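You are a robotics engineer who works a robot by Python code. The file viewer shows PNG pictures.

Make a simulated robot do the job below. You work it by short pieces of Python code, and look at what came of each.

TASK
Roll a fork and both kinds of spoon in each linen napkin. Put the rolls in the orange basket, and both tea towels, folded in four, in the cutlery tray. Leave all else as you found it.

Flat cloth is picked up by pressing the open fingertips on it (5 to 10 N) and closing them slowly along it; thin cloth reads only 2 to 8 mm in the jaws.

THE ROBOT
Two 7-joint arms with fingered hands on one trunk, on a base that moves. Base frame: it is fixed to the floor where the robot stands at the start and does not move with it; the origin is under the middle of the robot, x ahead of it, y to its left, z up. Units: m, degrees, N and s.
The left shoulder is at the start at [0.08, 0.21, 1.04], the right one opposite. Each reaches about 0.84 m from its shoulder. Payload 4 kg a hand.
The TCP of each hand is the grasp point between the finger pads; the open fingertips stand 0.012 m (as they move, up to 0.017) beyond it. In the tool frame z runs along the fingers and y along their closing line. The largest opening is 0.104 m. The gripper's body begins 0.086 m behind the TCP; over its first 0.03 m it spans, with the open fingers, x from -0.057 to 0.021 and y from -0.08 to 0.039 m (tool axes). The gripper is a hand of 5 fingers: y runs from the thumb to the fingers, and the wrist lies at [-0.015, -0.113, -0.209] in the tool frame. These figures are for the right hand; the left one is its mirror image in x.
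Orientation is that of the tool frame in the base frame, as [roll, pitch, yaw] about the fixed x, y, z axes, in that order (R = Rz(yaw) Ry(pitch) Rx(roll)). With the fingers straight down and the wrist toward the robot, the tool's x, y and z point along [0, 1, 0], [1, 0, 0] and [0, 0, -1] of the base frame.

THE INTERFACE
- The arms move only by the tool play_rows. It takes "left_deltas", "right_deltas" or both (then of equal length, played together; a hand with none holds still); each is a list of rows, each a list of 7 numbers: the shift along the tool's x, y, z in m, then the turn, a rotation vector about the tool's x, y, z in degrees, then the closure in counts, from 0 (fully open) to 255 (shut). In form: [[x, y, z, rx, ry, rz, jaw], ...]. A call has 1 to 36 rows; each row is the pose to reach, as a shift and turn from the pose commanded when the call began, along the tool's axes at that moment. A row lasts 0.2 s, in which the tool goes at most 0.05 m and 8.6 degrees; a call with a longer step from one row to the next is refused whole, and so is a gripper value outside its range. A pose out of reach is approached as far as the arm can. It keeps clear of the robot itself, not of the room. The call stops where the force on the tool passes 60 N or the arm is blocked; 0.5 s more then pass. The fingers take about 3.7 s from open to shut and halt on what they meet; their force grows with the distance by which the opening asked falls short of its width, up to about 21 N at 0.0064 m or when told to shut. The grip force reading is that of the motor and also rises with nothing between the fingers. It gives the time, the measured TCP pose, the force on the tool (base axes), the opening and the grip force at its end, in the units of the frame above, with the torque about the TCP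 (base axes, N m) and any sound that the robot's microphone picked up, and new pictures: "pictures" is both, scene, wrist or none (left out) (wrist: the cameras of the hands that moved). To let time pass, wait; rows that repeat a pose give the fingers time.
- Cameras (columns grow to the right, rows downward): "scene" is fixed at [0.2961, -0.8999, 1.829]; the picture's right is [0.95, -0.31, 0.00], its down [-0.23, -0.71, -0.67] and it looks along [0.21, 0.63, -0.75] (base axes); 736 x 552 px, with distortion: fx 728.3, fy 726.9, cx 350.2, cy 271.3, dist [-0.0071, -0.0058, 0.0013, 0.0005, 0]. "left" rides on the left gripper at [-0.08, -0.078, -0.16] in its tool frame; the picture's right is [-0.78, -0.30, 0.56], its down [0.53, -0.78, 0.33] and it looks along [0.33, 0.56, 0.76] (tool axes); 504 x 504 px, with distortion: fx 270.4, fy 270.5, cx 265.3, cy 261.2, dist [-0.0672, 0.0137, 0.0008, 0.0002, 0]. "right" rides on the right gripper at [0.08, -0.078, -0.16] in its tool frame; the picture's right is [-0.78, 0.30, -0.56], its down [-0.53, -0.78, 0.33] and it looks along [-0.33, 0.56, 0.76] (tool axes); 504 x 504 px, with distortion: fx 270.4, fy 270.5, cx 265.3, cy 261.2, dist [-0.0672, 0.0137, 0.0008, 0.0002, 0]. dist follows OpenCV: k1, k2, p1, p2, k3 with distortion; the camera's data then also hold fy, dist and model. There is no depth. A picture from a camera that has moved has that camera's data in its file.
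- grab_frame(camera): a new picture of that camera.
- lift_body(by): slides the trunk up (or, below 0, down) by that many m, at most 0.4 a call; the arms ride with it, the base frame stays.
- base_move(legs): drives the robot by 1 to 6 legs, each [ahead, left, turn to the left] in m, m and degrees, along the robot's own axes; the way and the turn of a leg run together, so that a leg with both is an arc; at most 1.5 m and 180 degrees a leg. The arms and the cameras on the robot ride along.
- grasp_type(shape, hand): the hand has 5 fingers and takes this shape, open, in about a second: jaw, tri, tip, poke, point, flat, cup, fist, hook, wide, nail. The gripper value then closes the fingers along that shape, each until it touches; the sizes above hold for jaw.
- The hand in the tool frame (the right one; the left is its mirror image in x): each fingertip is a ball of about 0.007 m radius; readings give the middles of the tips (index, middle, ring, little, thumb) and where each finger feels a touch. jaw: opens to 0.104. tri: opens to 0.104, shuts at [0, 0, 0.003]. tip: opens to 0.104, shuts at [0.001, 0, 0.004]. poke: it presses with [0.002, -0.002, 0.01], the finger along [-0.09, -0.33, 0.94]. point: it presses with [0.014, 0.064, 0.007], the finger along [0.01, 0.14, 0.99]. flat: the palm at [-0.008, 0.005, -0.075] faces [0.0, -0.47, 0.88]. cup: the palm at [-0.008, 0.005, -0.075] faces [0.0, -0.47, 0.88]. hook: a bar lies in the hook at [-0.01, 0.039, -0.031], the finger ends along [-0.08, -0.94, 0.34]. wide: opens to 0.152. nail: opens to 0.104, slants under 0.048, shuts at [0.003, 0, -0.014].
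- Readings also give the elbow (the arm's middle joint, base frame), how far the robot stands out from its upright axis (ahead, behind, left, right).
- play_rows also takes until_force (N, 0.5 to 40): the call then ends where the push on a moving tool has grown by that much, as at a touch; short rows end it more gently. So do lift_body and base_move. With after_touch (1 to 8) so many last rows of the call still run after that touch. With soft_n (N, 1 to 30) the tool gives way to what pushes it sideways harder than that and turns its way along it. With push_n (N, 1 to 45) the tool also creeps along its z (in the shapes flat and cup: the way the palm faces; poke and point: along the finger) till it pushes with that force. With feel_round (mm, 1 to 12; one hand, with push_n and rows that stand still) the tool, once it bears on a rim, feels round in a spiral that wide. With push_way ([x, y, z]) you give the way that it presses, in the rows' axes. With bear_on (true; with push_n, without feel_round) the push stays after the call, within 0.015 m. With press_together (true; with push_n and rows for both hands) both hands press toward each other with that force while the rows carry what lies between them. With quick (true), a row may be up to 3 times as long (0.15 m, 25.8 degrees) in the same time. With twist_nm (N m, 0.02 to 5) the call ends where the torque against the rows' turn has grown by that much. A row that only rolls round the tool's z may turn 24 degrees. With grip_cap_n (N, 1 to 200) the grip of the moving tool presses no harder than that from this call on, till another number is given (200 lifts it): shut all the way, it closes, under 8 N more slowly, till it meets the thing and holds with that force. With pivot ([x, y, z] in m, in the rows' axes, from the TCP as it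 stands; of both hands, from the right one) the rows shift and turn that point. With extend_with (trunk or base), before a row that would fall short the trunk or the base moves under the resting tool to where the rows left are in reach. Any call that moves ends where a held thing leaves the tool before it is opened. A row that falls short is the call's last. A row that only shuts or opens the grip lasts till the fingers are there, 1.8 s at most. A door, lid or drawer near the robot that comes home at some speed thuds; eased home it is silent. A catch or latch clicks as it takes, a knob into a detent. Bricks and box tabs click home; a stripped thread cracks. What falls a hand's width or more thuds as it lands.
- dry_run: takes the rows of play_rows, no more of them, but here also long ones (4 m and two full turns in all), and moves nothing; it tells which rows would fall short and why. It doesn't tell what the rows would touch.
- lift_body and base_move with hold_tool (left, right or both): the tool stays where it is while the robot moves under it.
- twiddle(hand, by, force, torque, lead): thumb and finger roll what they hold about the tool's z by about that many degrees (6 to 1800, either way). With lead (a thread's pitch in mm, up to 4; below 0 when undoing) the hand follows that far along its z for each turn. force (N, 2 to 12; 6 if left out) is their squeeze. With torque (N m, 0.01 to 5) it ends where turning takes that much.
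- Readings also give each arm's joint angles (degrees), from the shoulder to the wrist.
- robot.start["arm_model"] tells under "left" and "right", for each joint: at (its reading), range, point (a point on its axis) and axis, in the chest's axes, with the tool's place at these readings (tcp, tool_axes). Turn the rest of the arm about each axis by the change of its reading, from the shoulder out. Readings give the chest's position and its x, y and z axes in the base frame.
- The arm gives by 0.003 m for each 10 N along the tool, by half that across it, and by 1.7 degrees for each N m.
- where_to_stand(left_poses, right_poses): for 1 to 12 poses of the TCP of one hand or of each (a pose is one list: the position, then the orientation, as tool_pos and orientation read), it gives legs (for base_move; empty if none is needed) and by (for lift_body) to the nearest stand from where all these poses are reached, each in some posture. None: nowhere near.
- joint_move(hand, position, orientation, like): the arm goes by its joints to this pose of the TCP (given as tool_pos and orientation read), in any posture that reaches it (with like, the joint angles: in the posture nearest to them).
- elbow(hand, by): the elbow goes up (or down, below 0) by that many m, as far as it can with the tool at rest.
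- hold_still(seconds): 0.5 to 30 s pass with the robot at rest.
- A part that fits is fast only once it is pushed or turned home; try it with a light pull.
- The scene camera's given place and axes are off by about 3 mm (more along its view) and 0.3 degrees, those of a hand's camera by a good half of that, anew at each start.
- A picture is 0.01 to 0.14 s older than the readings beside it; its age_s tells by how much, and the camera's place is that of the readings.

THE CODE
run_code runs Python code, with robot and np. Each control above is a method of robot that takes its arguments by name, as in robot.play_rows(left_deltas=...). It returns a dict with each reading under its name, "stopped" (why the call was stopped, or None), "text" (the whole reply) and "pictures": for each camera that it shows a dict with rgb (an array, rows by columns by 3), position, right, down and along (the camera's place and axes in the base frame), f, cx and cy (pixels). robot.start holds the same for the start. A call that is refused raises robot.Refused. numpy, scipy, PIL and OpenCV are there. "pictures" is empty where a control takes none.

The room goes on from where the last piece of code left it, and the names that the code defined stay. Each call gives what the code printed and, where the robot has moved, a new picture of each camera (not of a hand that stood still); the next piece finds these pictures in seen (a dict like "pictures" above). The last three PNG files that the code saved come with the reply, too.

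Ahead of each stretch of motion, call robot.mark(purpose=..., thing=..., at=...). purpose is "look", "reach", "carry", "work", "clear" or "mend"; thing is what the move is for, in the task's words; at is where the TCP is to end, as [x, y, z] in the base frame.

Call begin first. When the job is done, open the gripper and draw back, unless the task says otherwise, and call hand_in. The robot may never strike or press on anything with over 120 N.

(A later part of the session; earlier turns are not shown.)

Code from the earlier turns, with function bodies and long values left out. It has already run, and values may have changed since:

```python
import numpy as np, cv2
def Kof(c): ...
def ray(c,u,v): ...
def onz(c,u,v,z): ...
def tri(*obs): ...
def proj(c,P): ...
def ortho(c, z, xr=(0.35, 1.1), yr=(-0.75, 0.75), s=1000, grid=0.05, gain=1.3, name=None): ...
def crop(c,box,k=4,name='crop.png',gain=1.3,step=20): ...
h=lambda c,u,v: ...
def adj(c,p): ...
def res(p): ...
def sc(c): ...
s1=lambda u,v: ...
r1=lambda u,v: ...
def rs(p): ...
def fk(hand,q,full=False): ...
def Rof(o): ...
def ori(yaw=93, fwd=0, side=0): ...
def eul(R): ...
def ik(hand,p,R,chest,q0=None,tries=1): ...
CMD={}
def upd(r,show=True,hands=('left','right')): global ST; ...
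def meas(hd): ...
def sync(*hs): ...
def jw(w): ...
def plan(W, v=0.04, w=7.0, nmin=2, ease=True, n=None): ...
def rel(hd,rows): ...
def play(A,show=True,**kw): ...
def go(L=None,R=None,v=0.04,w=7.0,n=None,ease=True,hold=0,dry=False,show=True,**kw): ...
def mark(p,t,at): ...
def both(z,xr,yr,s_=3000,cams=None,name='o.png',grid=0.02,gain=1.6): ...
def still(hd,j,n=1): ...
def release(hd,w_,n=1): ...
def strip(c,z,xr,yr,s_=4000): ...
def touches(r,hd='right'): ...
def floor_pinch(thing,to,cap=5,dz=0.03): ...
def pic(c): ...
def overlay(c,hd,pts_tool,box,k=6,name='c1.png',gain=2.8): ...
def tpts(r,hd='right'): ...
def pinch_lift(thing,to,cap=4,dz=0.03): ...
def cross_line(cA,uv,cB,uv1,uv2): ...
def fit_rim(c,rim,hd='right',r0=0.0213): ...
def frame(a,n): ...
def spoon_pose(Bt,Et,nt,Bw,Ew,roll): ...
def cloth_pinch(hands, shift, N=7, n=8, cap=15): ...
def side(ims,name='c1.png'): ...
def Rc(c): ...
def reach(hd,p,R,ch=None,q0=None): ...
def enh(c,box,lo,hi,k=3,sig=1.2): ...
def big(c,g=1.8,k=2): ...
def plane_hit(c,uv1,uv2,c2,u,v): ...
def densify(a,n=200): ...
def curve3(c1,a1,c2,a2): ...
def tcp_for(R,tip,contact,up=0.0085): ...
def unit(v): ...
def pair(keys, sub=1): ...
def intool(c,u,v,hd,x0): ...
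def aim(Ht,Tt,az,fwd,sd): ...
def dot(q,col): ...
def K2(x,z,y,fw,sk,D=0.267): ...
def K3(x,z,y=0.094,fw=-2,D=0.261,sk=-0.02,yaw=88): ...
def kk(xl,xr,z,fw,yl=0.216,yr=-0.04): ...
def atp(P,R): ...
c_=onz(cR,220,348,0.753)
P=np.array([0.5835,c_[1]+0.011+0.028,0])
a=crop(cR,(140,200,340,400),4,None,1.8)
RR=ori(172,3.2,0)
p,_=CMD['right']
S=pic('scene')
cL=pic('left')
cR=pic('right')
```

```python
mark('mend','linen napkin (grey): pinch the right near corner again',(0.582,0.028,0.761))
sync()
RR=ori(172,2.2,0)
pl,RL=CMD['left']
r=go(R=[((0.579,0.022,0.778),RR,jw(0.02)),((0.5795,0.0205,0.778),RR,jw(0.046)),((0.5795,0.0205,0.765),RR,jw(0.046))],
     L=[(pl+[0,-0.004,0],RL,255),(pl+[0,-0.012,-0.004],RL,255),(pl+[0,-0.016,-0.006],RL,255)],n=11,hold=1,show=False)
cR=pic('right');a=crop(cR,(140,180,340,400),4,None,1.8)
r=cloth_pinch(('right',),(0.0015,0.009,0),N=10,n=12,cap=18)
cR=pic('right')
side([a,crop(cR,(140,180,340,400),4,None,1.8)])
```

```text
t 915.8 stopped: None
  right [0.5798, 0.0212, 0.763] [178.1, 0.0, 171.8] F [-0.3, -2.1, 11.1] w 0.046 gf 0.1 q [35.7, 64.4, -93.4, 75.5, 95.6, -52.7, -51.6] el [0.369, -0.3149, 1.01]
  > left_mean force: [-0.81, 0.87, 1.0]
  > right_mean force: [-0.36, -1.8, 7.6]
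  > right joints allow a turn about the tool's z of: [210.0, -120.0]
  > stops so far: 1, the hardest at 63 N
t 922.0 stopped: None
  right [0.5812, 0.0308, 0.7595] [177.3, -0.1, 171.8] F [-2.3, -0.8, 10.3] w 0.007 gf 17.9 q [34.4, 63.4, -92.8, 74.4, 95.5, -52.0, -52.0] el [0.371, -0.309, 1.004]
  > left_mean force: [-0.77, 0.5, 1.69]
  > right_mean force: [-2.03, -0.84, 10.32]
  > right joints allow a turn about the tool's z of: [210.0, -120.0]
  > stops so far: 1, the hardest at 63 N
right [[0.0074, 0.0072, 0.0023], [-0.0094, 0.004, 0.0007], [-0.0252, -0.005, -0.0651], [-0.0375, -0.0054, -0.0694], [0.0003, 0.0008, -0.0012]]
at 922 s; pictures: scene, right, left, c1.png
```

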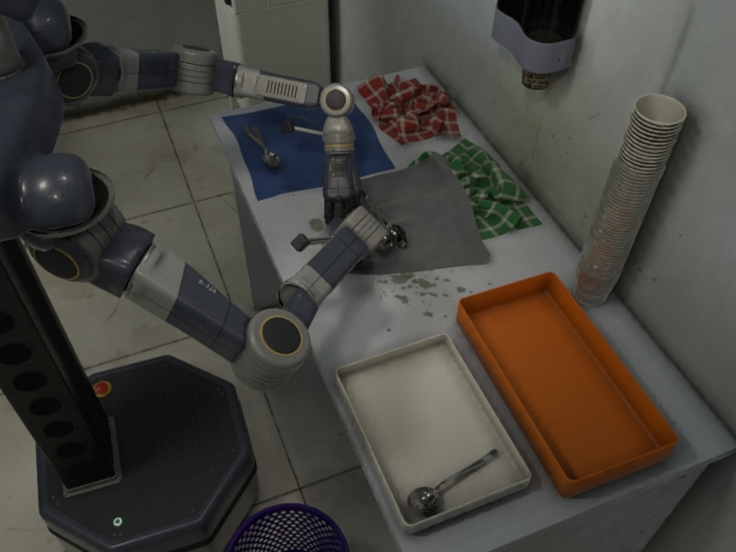

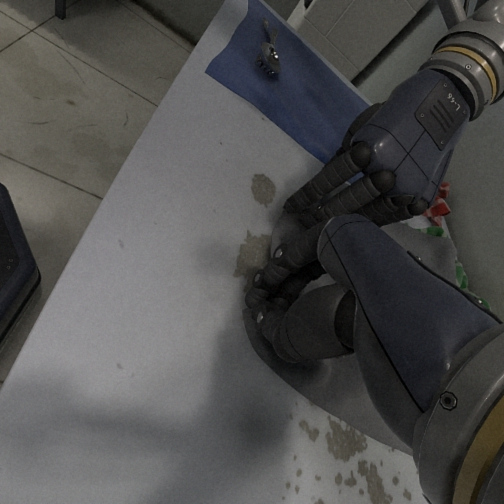

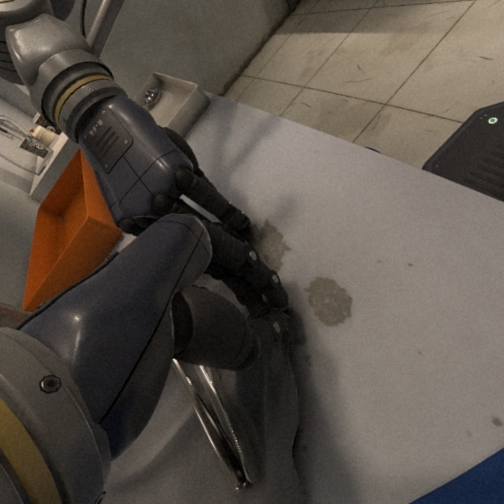

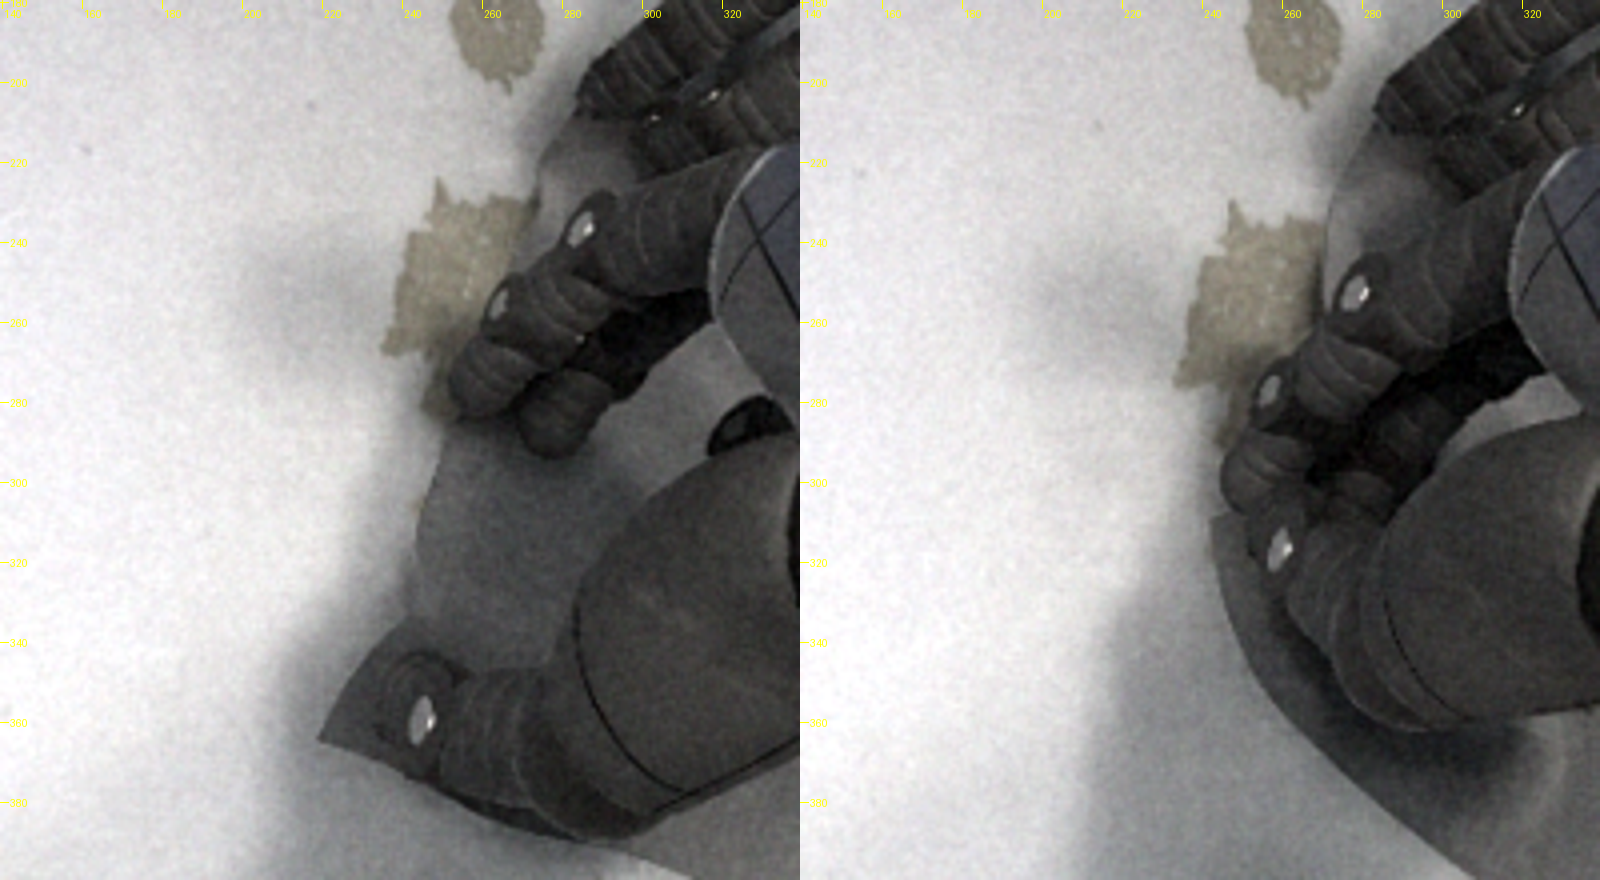

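```python
mark('work','linen napkin (grey): draw it off the towel',(0.495,0.025,0.777))
pl,RL=CMD['left']
r=go(L=[((0.601,0.145,0.773),RL,255),((0.59,0.145,0.776),ori(-14,1.5),255),((0.512,0.142,0.777),ori(-10,1.5),255)],
     R=[((0.581,0.031,0.772),ori(172,2.2),255),((0.57,0.030,0.778),ori(172,2),255),((0.495,0.026,0.78),ori(172,2),255)],v=0.012)
S=pic('scene');cL=pic('left');cR=pic('right')
both(0.757,(0.44,0.84),(-0.08,0.32),s_=1450,cams=[S,cL,cR],name='o.png',grid=0.02,gain=1.8)
```

```text
t 923.0 stopped: stopped in row 4 (right hand): the held thing left the tool; the commanded pose is now the measured one
  left [0.5848, 0.1446, 0.7768] [178.4, -0.1, -13.8] F [1.1, 1.2, 2.4] w 0.0037 gf 17.5 q [30.0, 62.7, -80.4, 63.1, 99.2, -75.3, -78.7] el [0.379, 0.429, 0.998]
  right [0.5644, 0.0287, 0.7734] [178.4, 0.5, 172.3] F [0.6, 0.2, -1.4] w 0.0 gf 5.3 q [36.9, 64.8, -93.9, 80.7, 92.4, -52.6, -46.9] el [0.366, -0.32, 1.012]
  > left joints allow a turn about the tool's z of: [100.0, -170.0]
  > right joints allow a turn about the tool's z of: [200.0, -130.0]
  > stops so far: 1, the hardest at 63 N
  > stopped in row 4 (right hand): the held thing left the tool; the commanded pose is now the measured one
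at 923 s; pictures: scene, right, left, o.png
```

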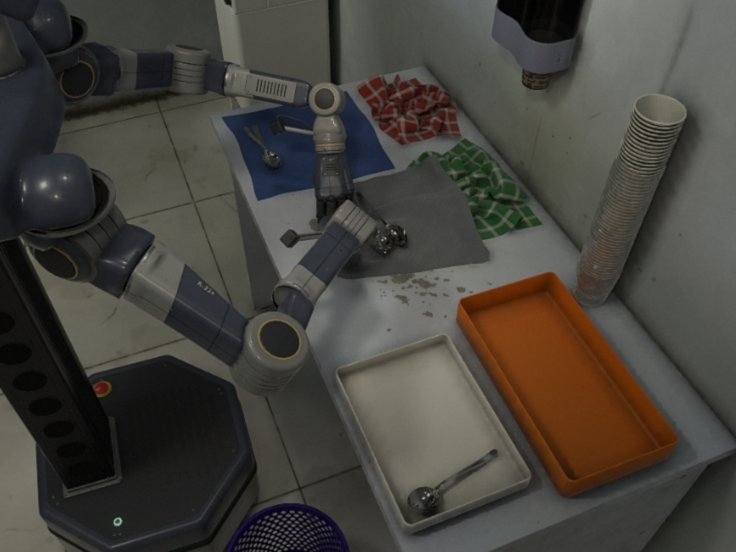

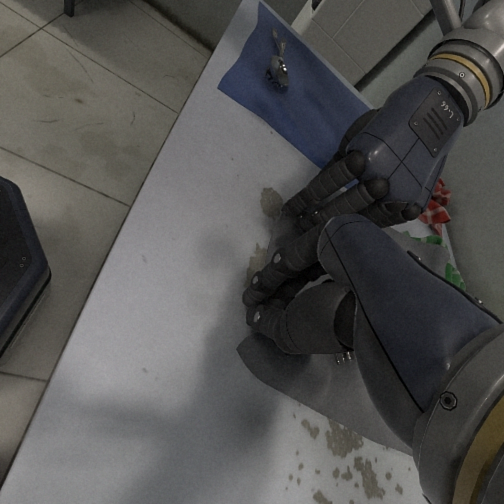

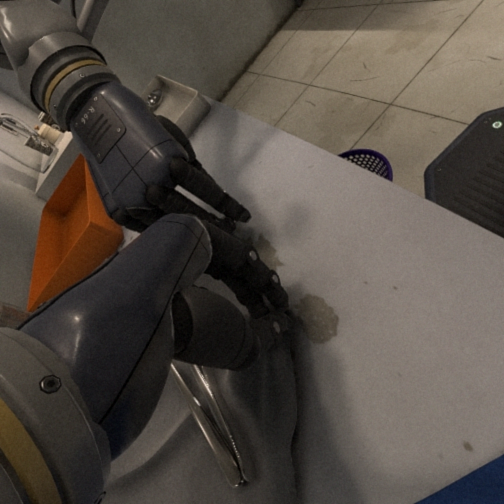

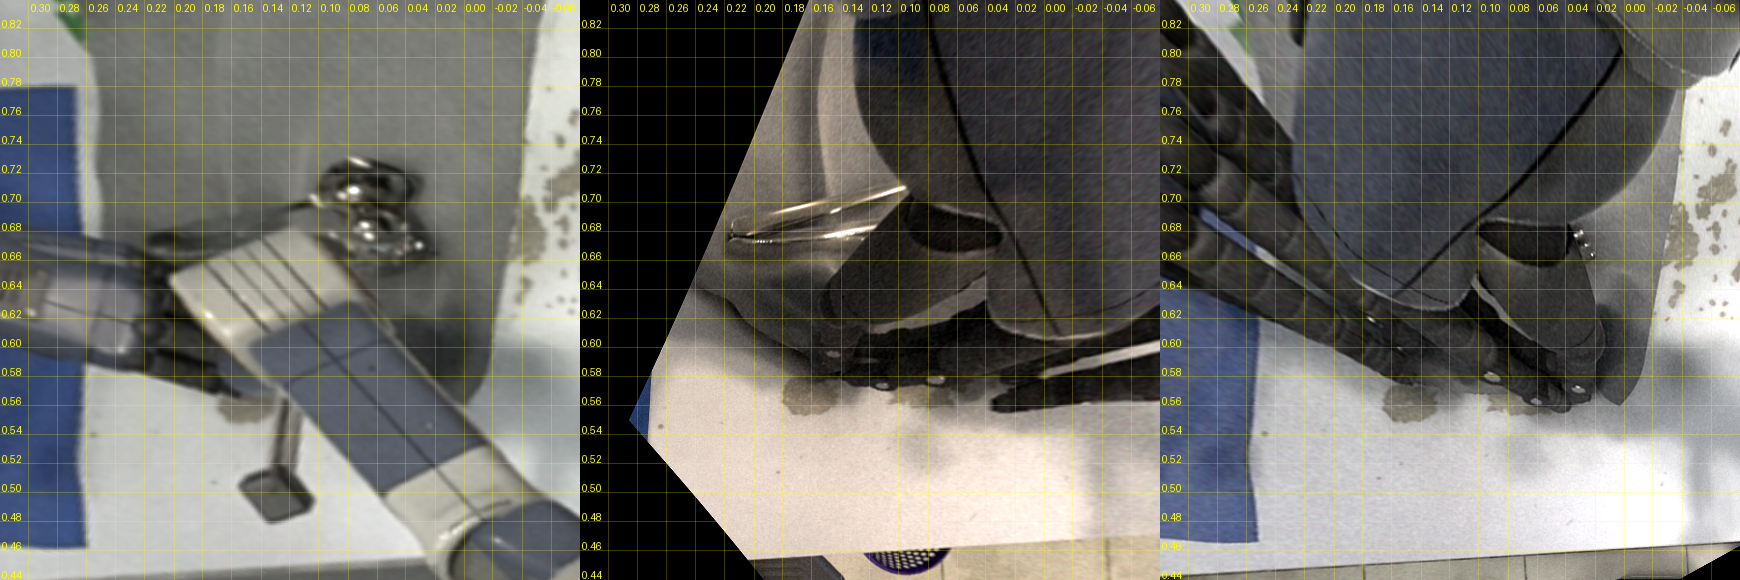

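```python
mark('mend','linen napkin (grey): pinch the right near corner from the side edge',(0.596,0.004,0.761))
sync()
RR=ori(86,1.5,0)
pl,RL=CMD['left']
r=go(R=[((0.57,0.012,0.79),ori(150,1.5),jw(0.015)),((0.59,0.002,0.79),ori(100,1.5),jw(0.04)),((0.597,0.004,0.78),RR,jw(0.04)),((0.597,0.004,0.767),RR,jw(0.04))],
     L=[(pl+[0.003,0.004,0],RL,255),(pl+[0.007,0.008,0],RL,255),(pl+[0.010,0.012,0],RL,255),(pl+[0.011,0.013,-0.003],RL,255)],v=0.02,w=7.5,hold=1)
cR=pic('right');crop(cR,(140,180,340,400),4,'c1.png',1.8)
```

```text
t 926.8 stopped: None
  left [0.596, 0.1578, 0.774] [178.3, -0.1, -13.8] F [-0.6, 0.2, 1.4] w 0.0037 gf 17.9 q [29.6, 63.1, -79.3, 59.3, 99.9, -76.8, -81.9] el [0.381, 0.428, 0.999]
  right [0.5969, 0.004, 0.7665] [178.6, 0.1, 85.9] F [0.9, -0.4, 0.7] w 0.0398 gf 0.1 q [30.3, 51.8, -90.8, 93.8, 15.7, -77.6, 70.8] el [0.354, -0.277, 0.953]
  > left joints allow a turn about the tool's z of: [90.0, -240.0]
  > right joints allow a turn about the tool's z of: [130.0, -200.0]
  > stops so far: 1, the hardest at 63 N
at 927 s; pictures: scene, right, left, c1.png
```

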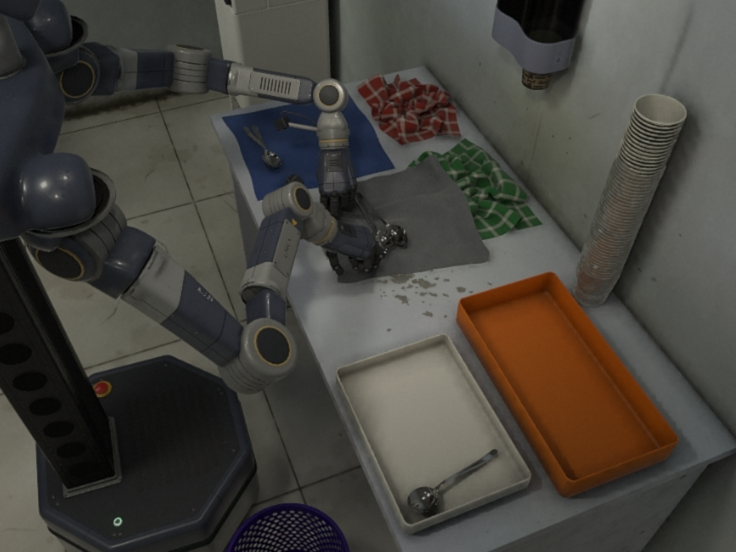

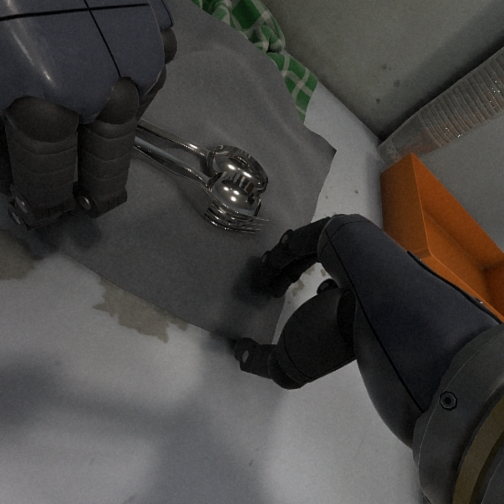

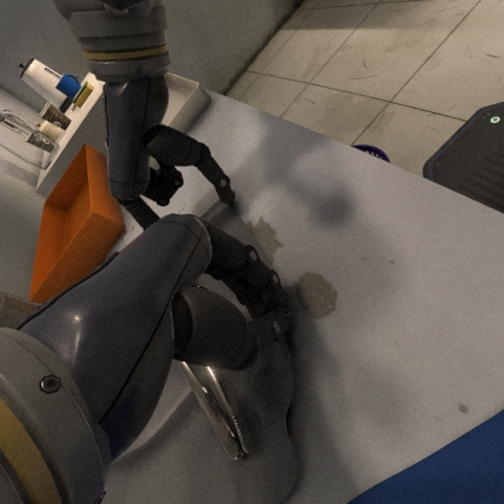

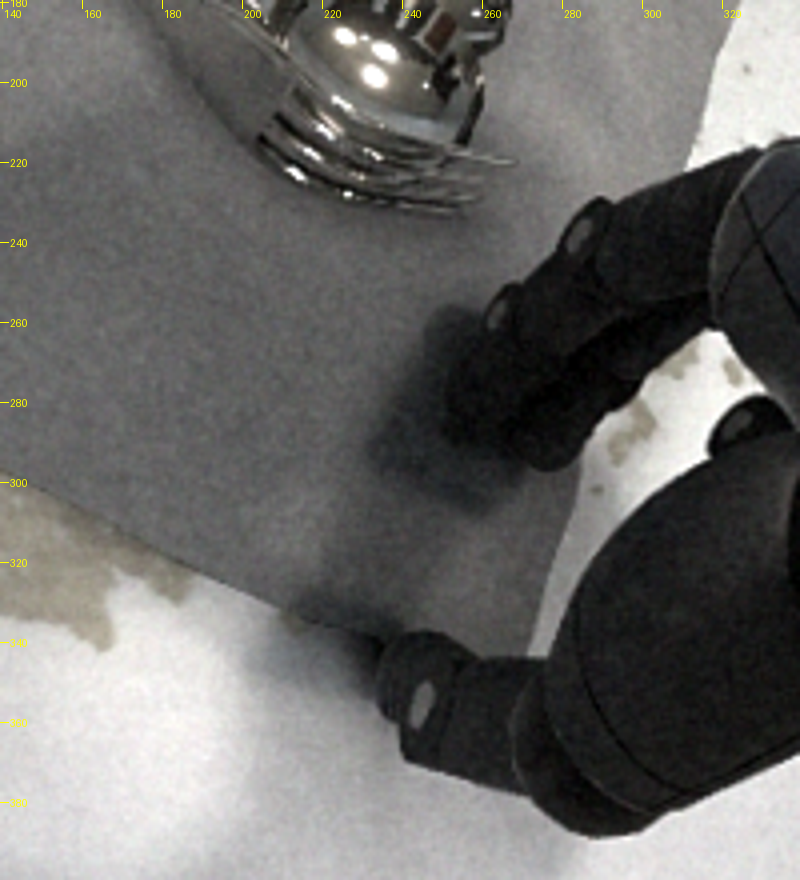

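```python
r=go(R=[((0.605,0.003,0.7655),RR,jw(0.04))],n=2,show=False)
r=cloth_pinch(('right',),(-0.003,0,0),N=10,n=11,cap=18)
cR=pic('right');a=crop(cR,(140,180,340,400),4,None,1.8)
p,R_=CMD['right']
r=play({'right':[(p+[0,0,0.005*i],R_,255) for i in range(1,4)]})
print(r['right_fingertips'])
cR=pic('right')
side([a,crop(cR,(140,180,340,400),4,None,1.8)])
```

```text
t 929.1 stopped: None
  right [0.6051, 0.0037, 0.7628] [178.8, -0.1, 86.0] F [0.2, -0.2, 11.9] w 0.0398 gf 0.1 q [29.7, 51.8, -89.8, 91.4, 16.3, -75.8, 69.7] el [0.355, -0.274, 0.953]
  > left_mean force: [-0.51, -0.12, 1.55]
  > right_mean force: [0.08, -0.27, 7.35]
  > right_touch: [-, -, -, -, [0.0031, -0.0316, 0.0127]]
  > right joints allow a turn about the tool's z of: [140.0, -190.0]
  > stops so far: 1, the hardest at 63 N
t 933.9 stopped: None
  right [0.6046, 0.0035, 0.7604] [177.9, -0.2, 85.9] F [1.4, -1.8, 11.2] w 0.0081 gf 17.8 q [30.2, 50.9, -90.4, 91.8, 14.5, -75.4, 70.3] el [0.352, -0.275, 0.949]
  > left_mean force: [-1.72, -0.71, 1.55]
  > right_mean force: [1.73, -1.1, 10.25]
  > right joints allow a turn about the tool's z of: [140.0, -200.0]
  > stops so far: 1, the hardest at 63 N
right [[0.0083, 0.0109, 0.0029], [-0.0089, 0.008, 0.0024], [-0.0246, -0.0042, -0.0656], [-0.0367, -0.006, -0.0697], [0.0007, -0.0033, 0.0]]
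t 935.1 stopped: None
  right [0.6023, 0.0037, 0.7693] [178.6, 0.1, 85.9] F [0.8, -0.6, -1.4] w 0.0079 gf 18.6 q [29.8, 51.6, -89.3, 93.1, 15.9, -77.5, 69.6] el [0.355, -0.275, 0.9521]
  > right joints allow a turn about the tool's z of: [130.0, -200.0]
  > stops so far: 1, the hardest at 63 N
[[0.0083, 0.0109, 0.0029], [-0.0101, 0.0073, 0.002], [-0.0248, -0.0051, -0.0667], [-0.0367, -0.006, -0.0697], [0.0001, -0.0025, -0.0001]]
at 935 s; pictures: scene, right, c1.png
```

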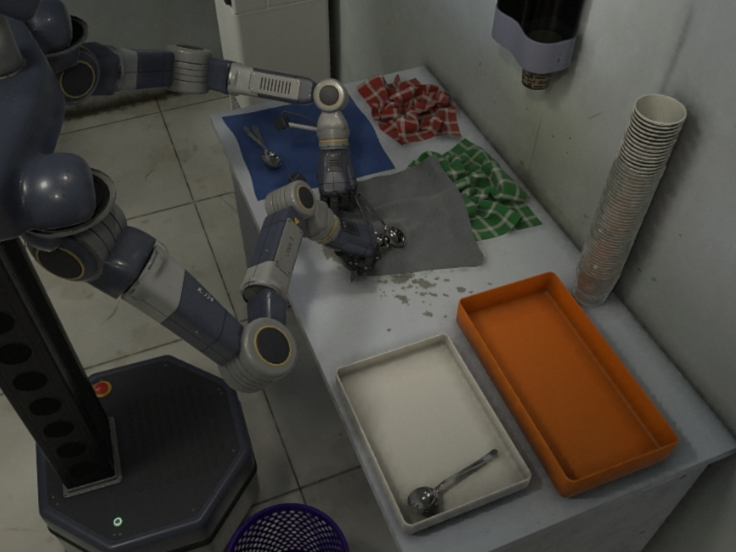

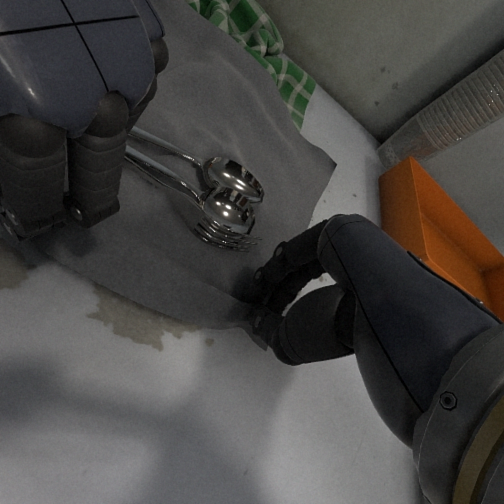

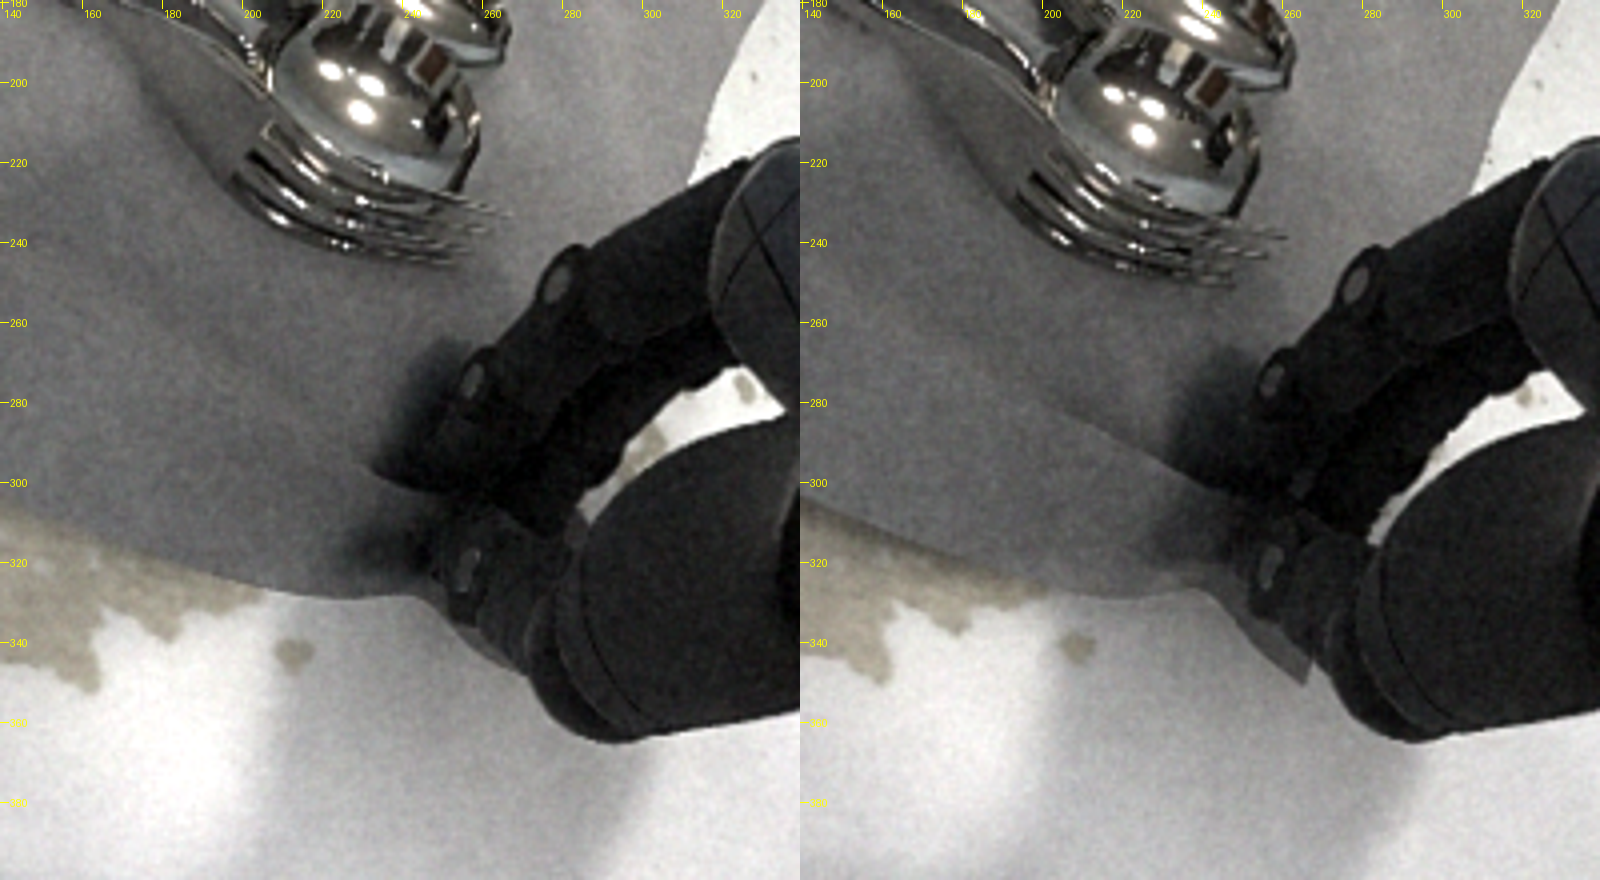

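```python
mark('work','linen napkin (grey): draw it off the towel',(0.515,0.0,0.773))
sync()
r=go(L=[((0.52,0.160,0.775),ori(-8,1.5),255)],R=[((0.515,0.0,0.773),ori(88,1.5),255)],v=0.013)
S=pic('scene');cL=pic('left');cR=pic('right')
both(0.757,(0.44,0.84),(-0.08,0.32),s_=1450,cams=[S,cL,cR],name='o.png',grid=0.02,gain=1.8)
```

```text
t 937.4 stopped: None
  left [0.5196, 0.1596, 0.7749] [178.3, -0.1, -7.8] F [1.1, -0.3, 2.1] w 0.0037 gf 18.1 q [45.6, 57.2, -86.8, 84.2, 91.8, -71.3, -66.1] el [0.321, 0.473, 0.974]
  right [0.5155, -0.0005, 0.7723] [178.4, -0.1, 88.3] F [1.7, -0.4, -1.2] w 0.0079 gf 18.1 q [40.9, 46.0, -101.3, 110.5, 8.3, -84.6, 73.1] el [0.313, -0.299, 0.932]
  > left joints allow a turn about the tool's z of: [130.0, -150.0]
  > right joints allow a turn about the tool's z of: [40.0, -60.0]
  > stops so far: 1, the hardest at 63 N
at 937 s; pictures: scene, right, left, o.png
```

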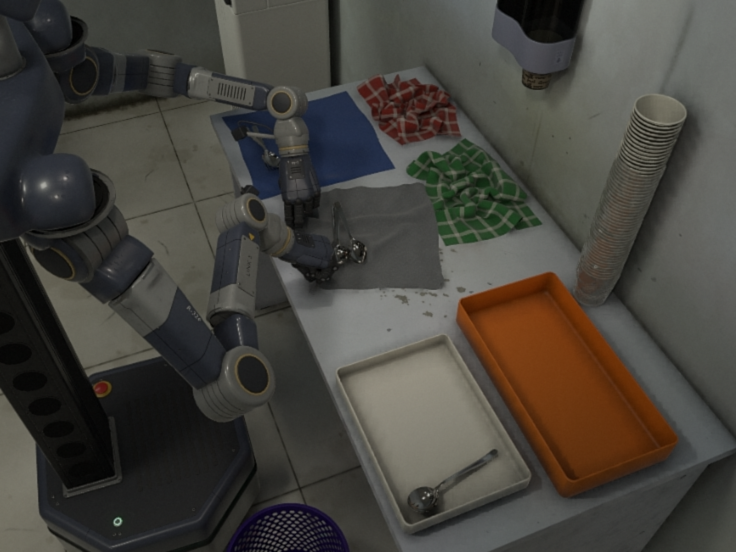

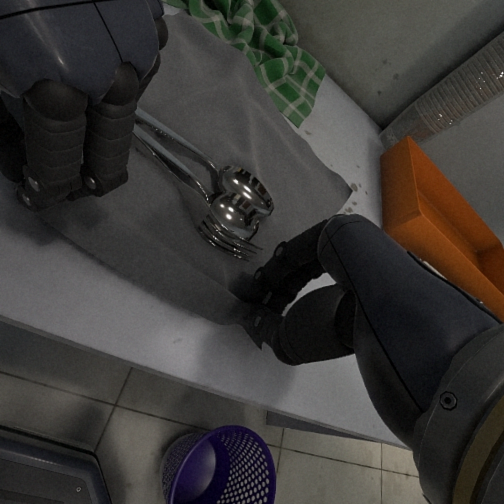

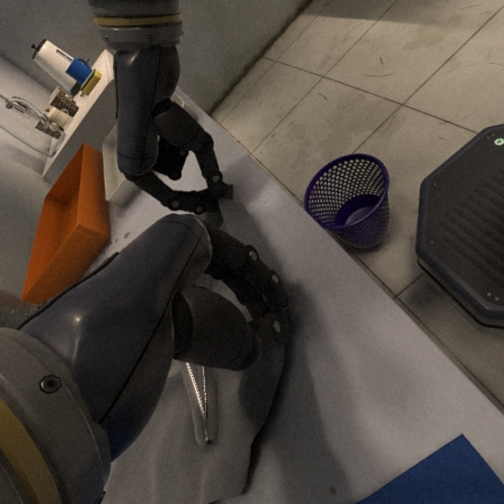

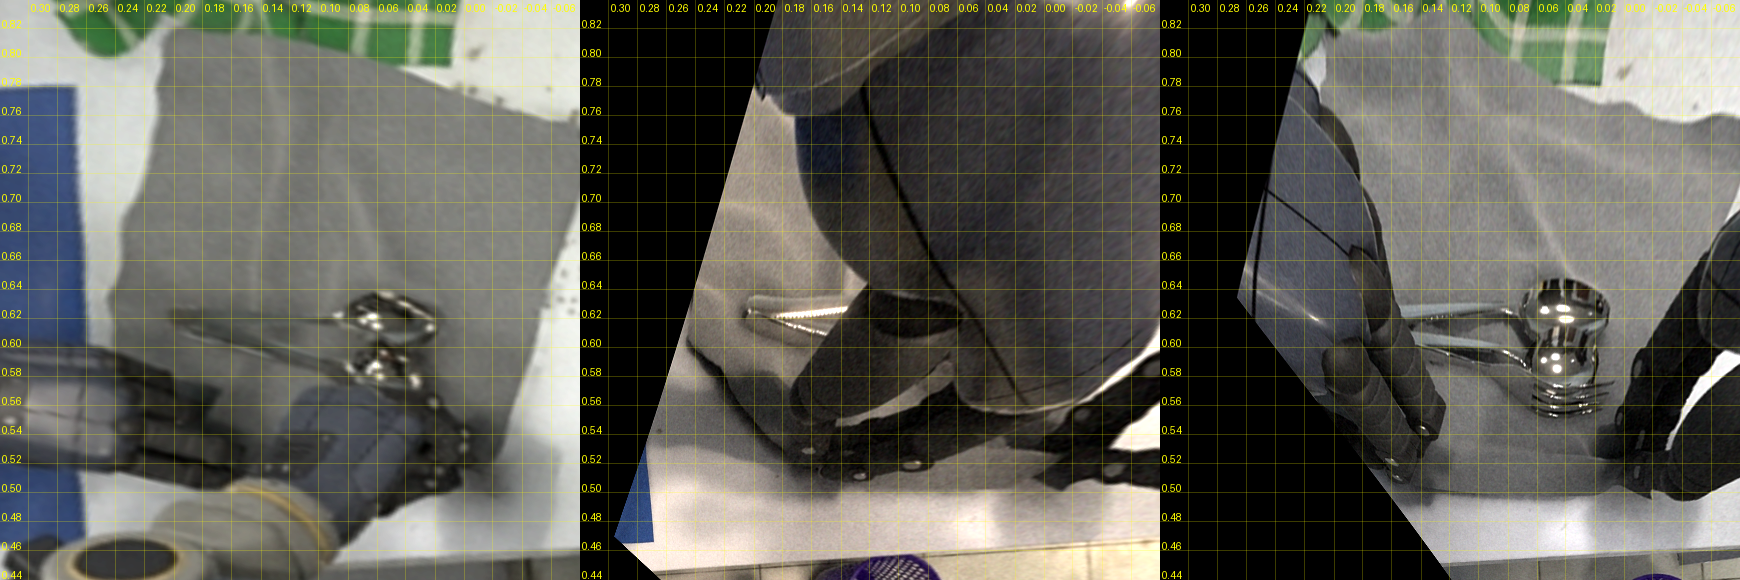

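```python
mark('work','linen napkin (grey): fold the near edge over the cutlery',(0.58,0.002,0.83))
r=go(L=[((0.478,0.160,0.775),ori(2,1.5),255)],R=[((0.508,0.0,0.773),ori(90,1.5),255)],v=0.012,show=False)
S=pic('scene');cR=pic('right');a=ortho(S,0.757,(0.44,0.84),(-0.12,0.32),1600,0.02,1.8)
r=go(L=[((0.51,0.162,0.80),ori(5,1.5),255),((0.548,0.164,0.834),ori(8,1.5),255)],
     R=[((0.542,0.002,0.80),ori(92,1.5),255),((0.582,0.003,0.832),ori(94,4),255)],v=0.011)
S=pic('scene');cL=pic('left');cR=pic('right')
side([a,crop(cR,(40,130,340,430),3,None,2)])
```

```text
t 941.4 stopped: None
  left [0.5478, 0.1632, 0.8335] [178.4, 0.0, 8.1] F [-1.3, -0.4, 0.4] w 0.0035 gf 17.9 q [46.8, 62.2, -82.3, 90.1, 88.7, -68.6, -46.0] el [0.325, 0.485, 0.996]
  right [0.5818, 0.0024, 0.8318] [176.2, -0.1, 94.0] F [-0.8, 1.3, -0.6] w 0.0079 gf 17.5 q [34.7, 56.4, -88.0, 105.2, 21.3, -80.6, 62.9] el [0.354, -0.299, 0.972]
  > left joints allow a turn about the tool's z of: [140.0, -120.0]
  > right joints allow a turn about the tool's z of: [50.0, -210.0]
  > stops so far: 1, the hardest at 63 N
at 942 s; pictures: scene, right, left, c1.png
```

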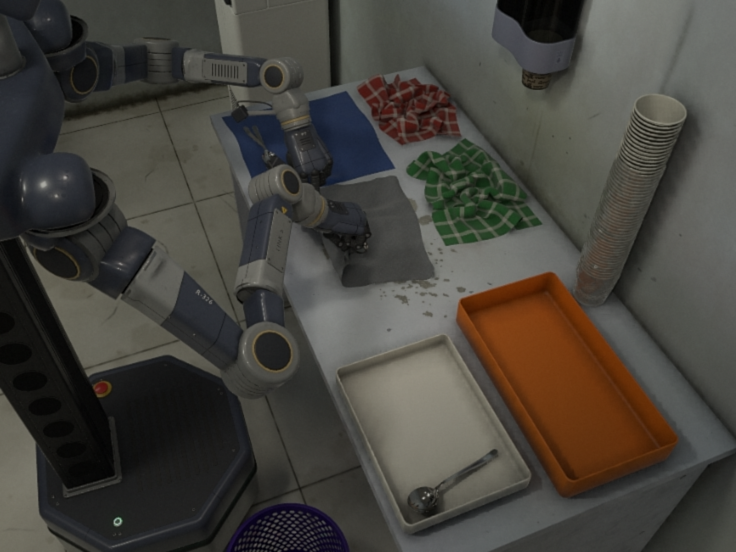

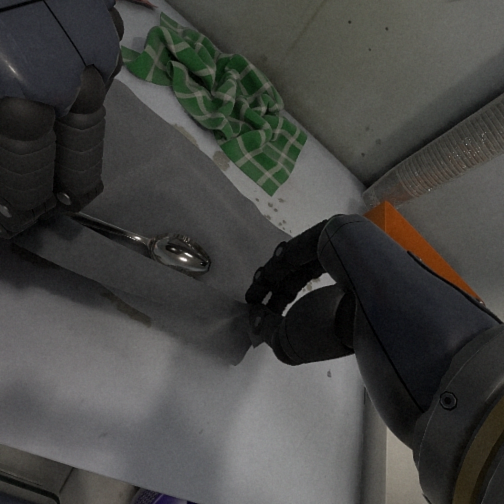

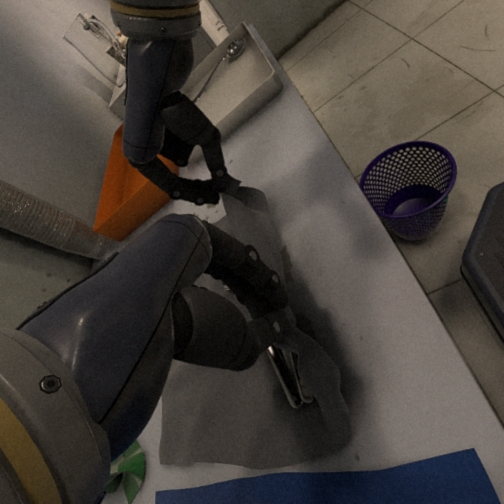

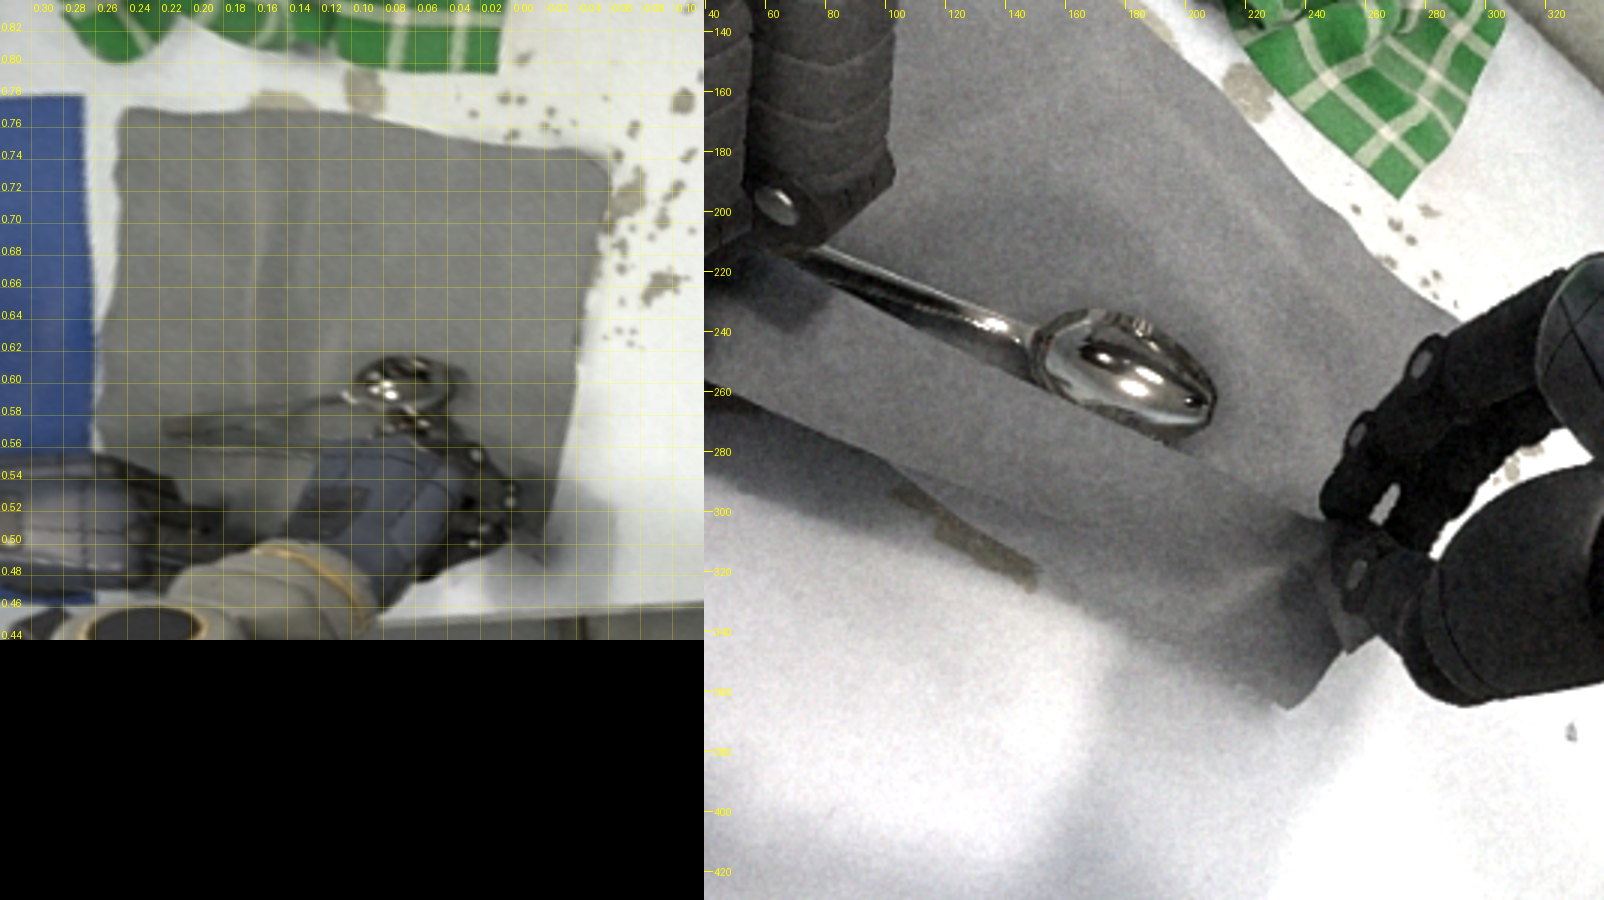

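```python
print(onz(cR,185,233,0.765),onz(cR,210,263,0.763),onz(cR,150,247,0.765),onz(cL,302,407,0.755))
r=go(L=[((0.583,0.166,0.817),ori(8,1.5,0),255),((0.603,0.167,0.786),ori(8,1.5,0),255)],
     R=[((0.615,0.003,0.817),ori(95,10),255),((0.636,0.003,0.787),ori(96,15),255)],v=0.011)
S=pic('scene');cL=pic('left');cR=pic('right')
side([crop(cL,(180,150,400,470),3,None,2),crop(cR,(40,130,340,430),3,None,2)])
```

```text
[0.64568059 0.07556687 0.765     ] [0.63579519 0.03920459 0.763     ] [0.61128233 0.0920572  0.765     ] [0.5807727 0.2234993 0.755    ]
t 945.9 stopped: None
  left [0.6026, 0.1662, 0.7858] [178.4, 0.0, 8.1] F [0.6, -1.5, 2.0] w 0.0037 gf 18.0 q [38.5, 60.5, -80.6, 72.1, 91.1, -65.8, -58.0] el [0.35, 0.457, 0.988]
  right [0.6362, 0.0029, 0.7866] [164.9, 0.1, 96.4] F [-1.3, 2.3, -1.3] w 0.0079 gf 17.8 q [37.1, 51.0, -94.9, 95.0, 4.3, -61.6, 66.2] el [0.335, -0.298, 0.951]
  > left joints allow a turn about the tool's z of: [110.0, -150.0]
  > right joints allow a turn about the tool's z of: [140.0, -50.0]
  > stops so far: 1, the hardest at 63 N
at 946 s; pictures: scene, right, left, c1.png
```

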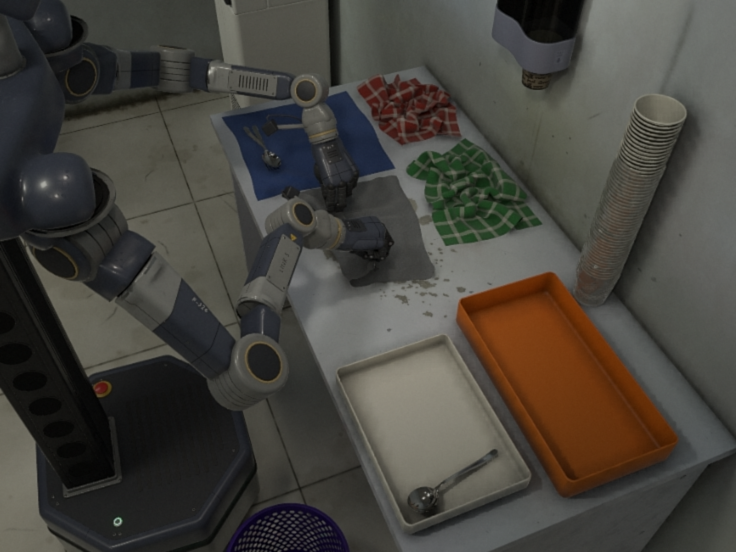

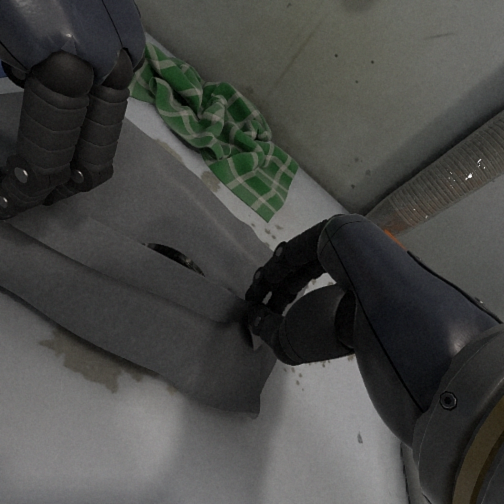

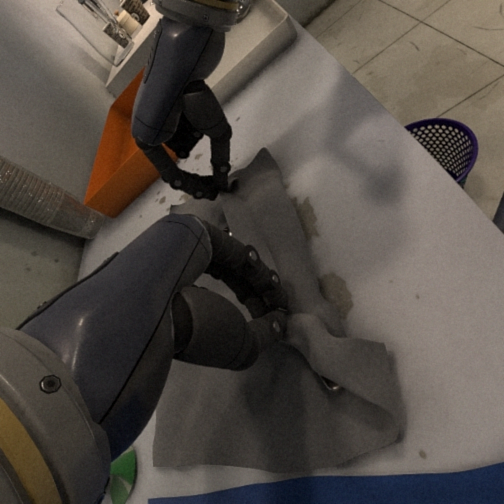

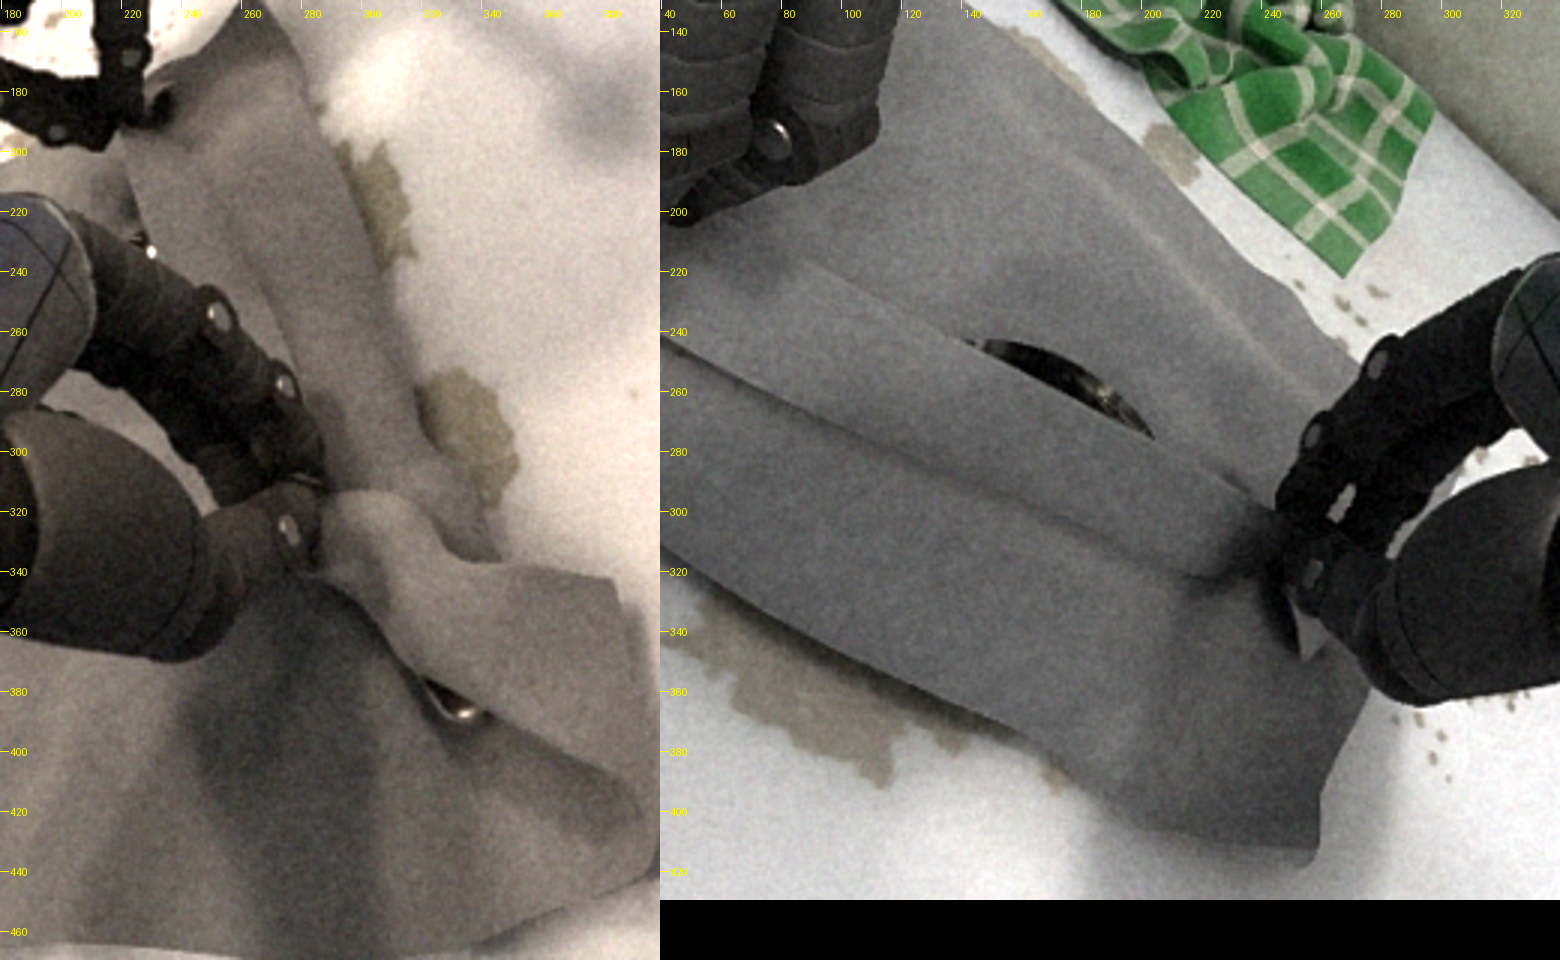

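```python
r=go(L=[((0.592,0.166,0.781),ori(8,1.5,0),255)],R=[((0.618,0.003,0.782),ori(96,15),255)],n=3,show=False)
pl,RL=CMD['left'];pr,RR=CMD['right']
r=play({'left':[(pl,RL,jw(0.02))],'right':[(pr,RR,jw(0.02))]},show=False)
mark('work','linen napkin (grey): stroke the flap hem forward',(0.59,0.115,0.81))
r=go(L=[(pl+[0,0.012,0.04],RL,jw(0.03)),((0.64,0.27,0.84),ori(14,1.5),jw(0.035)),((0.68,0.32,0.835),ori(22,1.5),jw(0.04))],
     R=[(pr+[0,-0.002,0.032],RR,jw(0.02)),((0.605,0.04,0.822),ori(98,14),jw(0.02)),((0.592,0.105,0.812),ori(100,13),jw(0.018))],v=0.03,hold=1)
S=pic('scene');cL=pic('left');cR=pic('right')
both(0.765,(0.50,0.80),(-0.08,0.30),s_=1900,cams=[S,cL,cR],name='o.png',grid=0.02,gain=1.9)
```

```text
t 951.4 stopped: None
  left [0.6796, 0.3189, 0.835] [178.3, -0.2, 22.0] F [0.0, 1.2, 0.4] w 0.0387 gf 0.1 q [43.3, 69.4, -71.9, 53.2, 97.8, -73.6, -66.7] el [0.349, 0.484, 1.027]
  right [0.5927, 0.1047, 0.8119] [166.6, 0.0, 100.0] F [-0.1, -0.3, -0.8] w 0.0183 gf 0.0 q [17.7, 51.8, -88.3, 95.8, 5.1, -75.0, 70.4] el [0.379, -0.231, 0.953]
  > left joints allow a turn about the tool's z of: [40.0, -200.0]
  > right joints allow a turn about the tool's z of: [120.0, -60.0]
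  > stops so far: 1, the hardest at 63 N
at 951 s; pictures: scene, right, left, o.png
```

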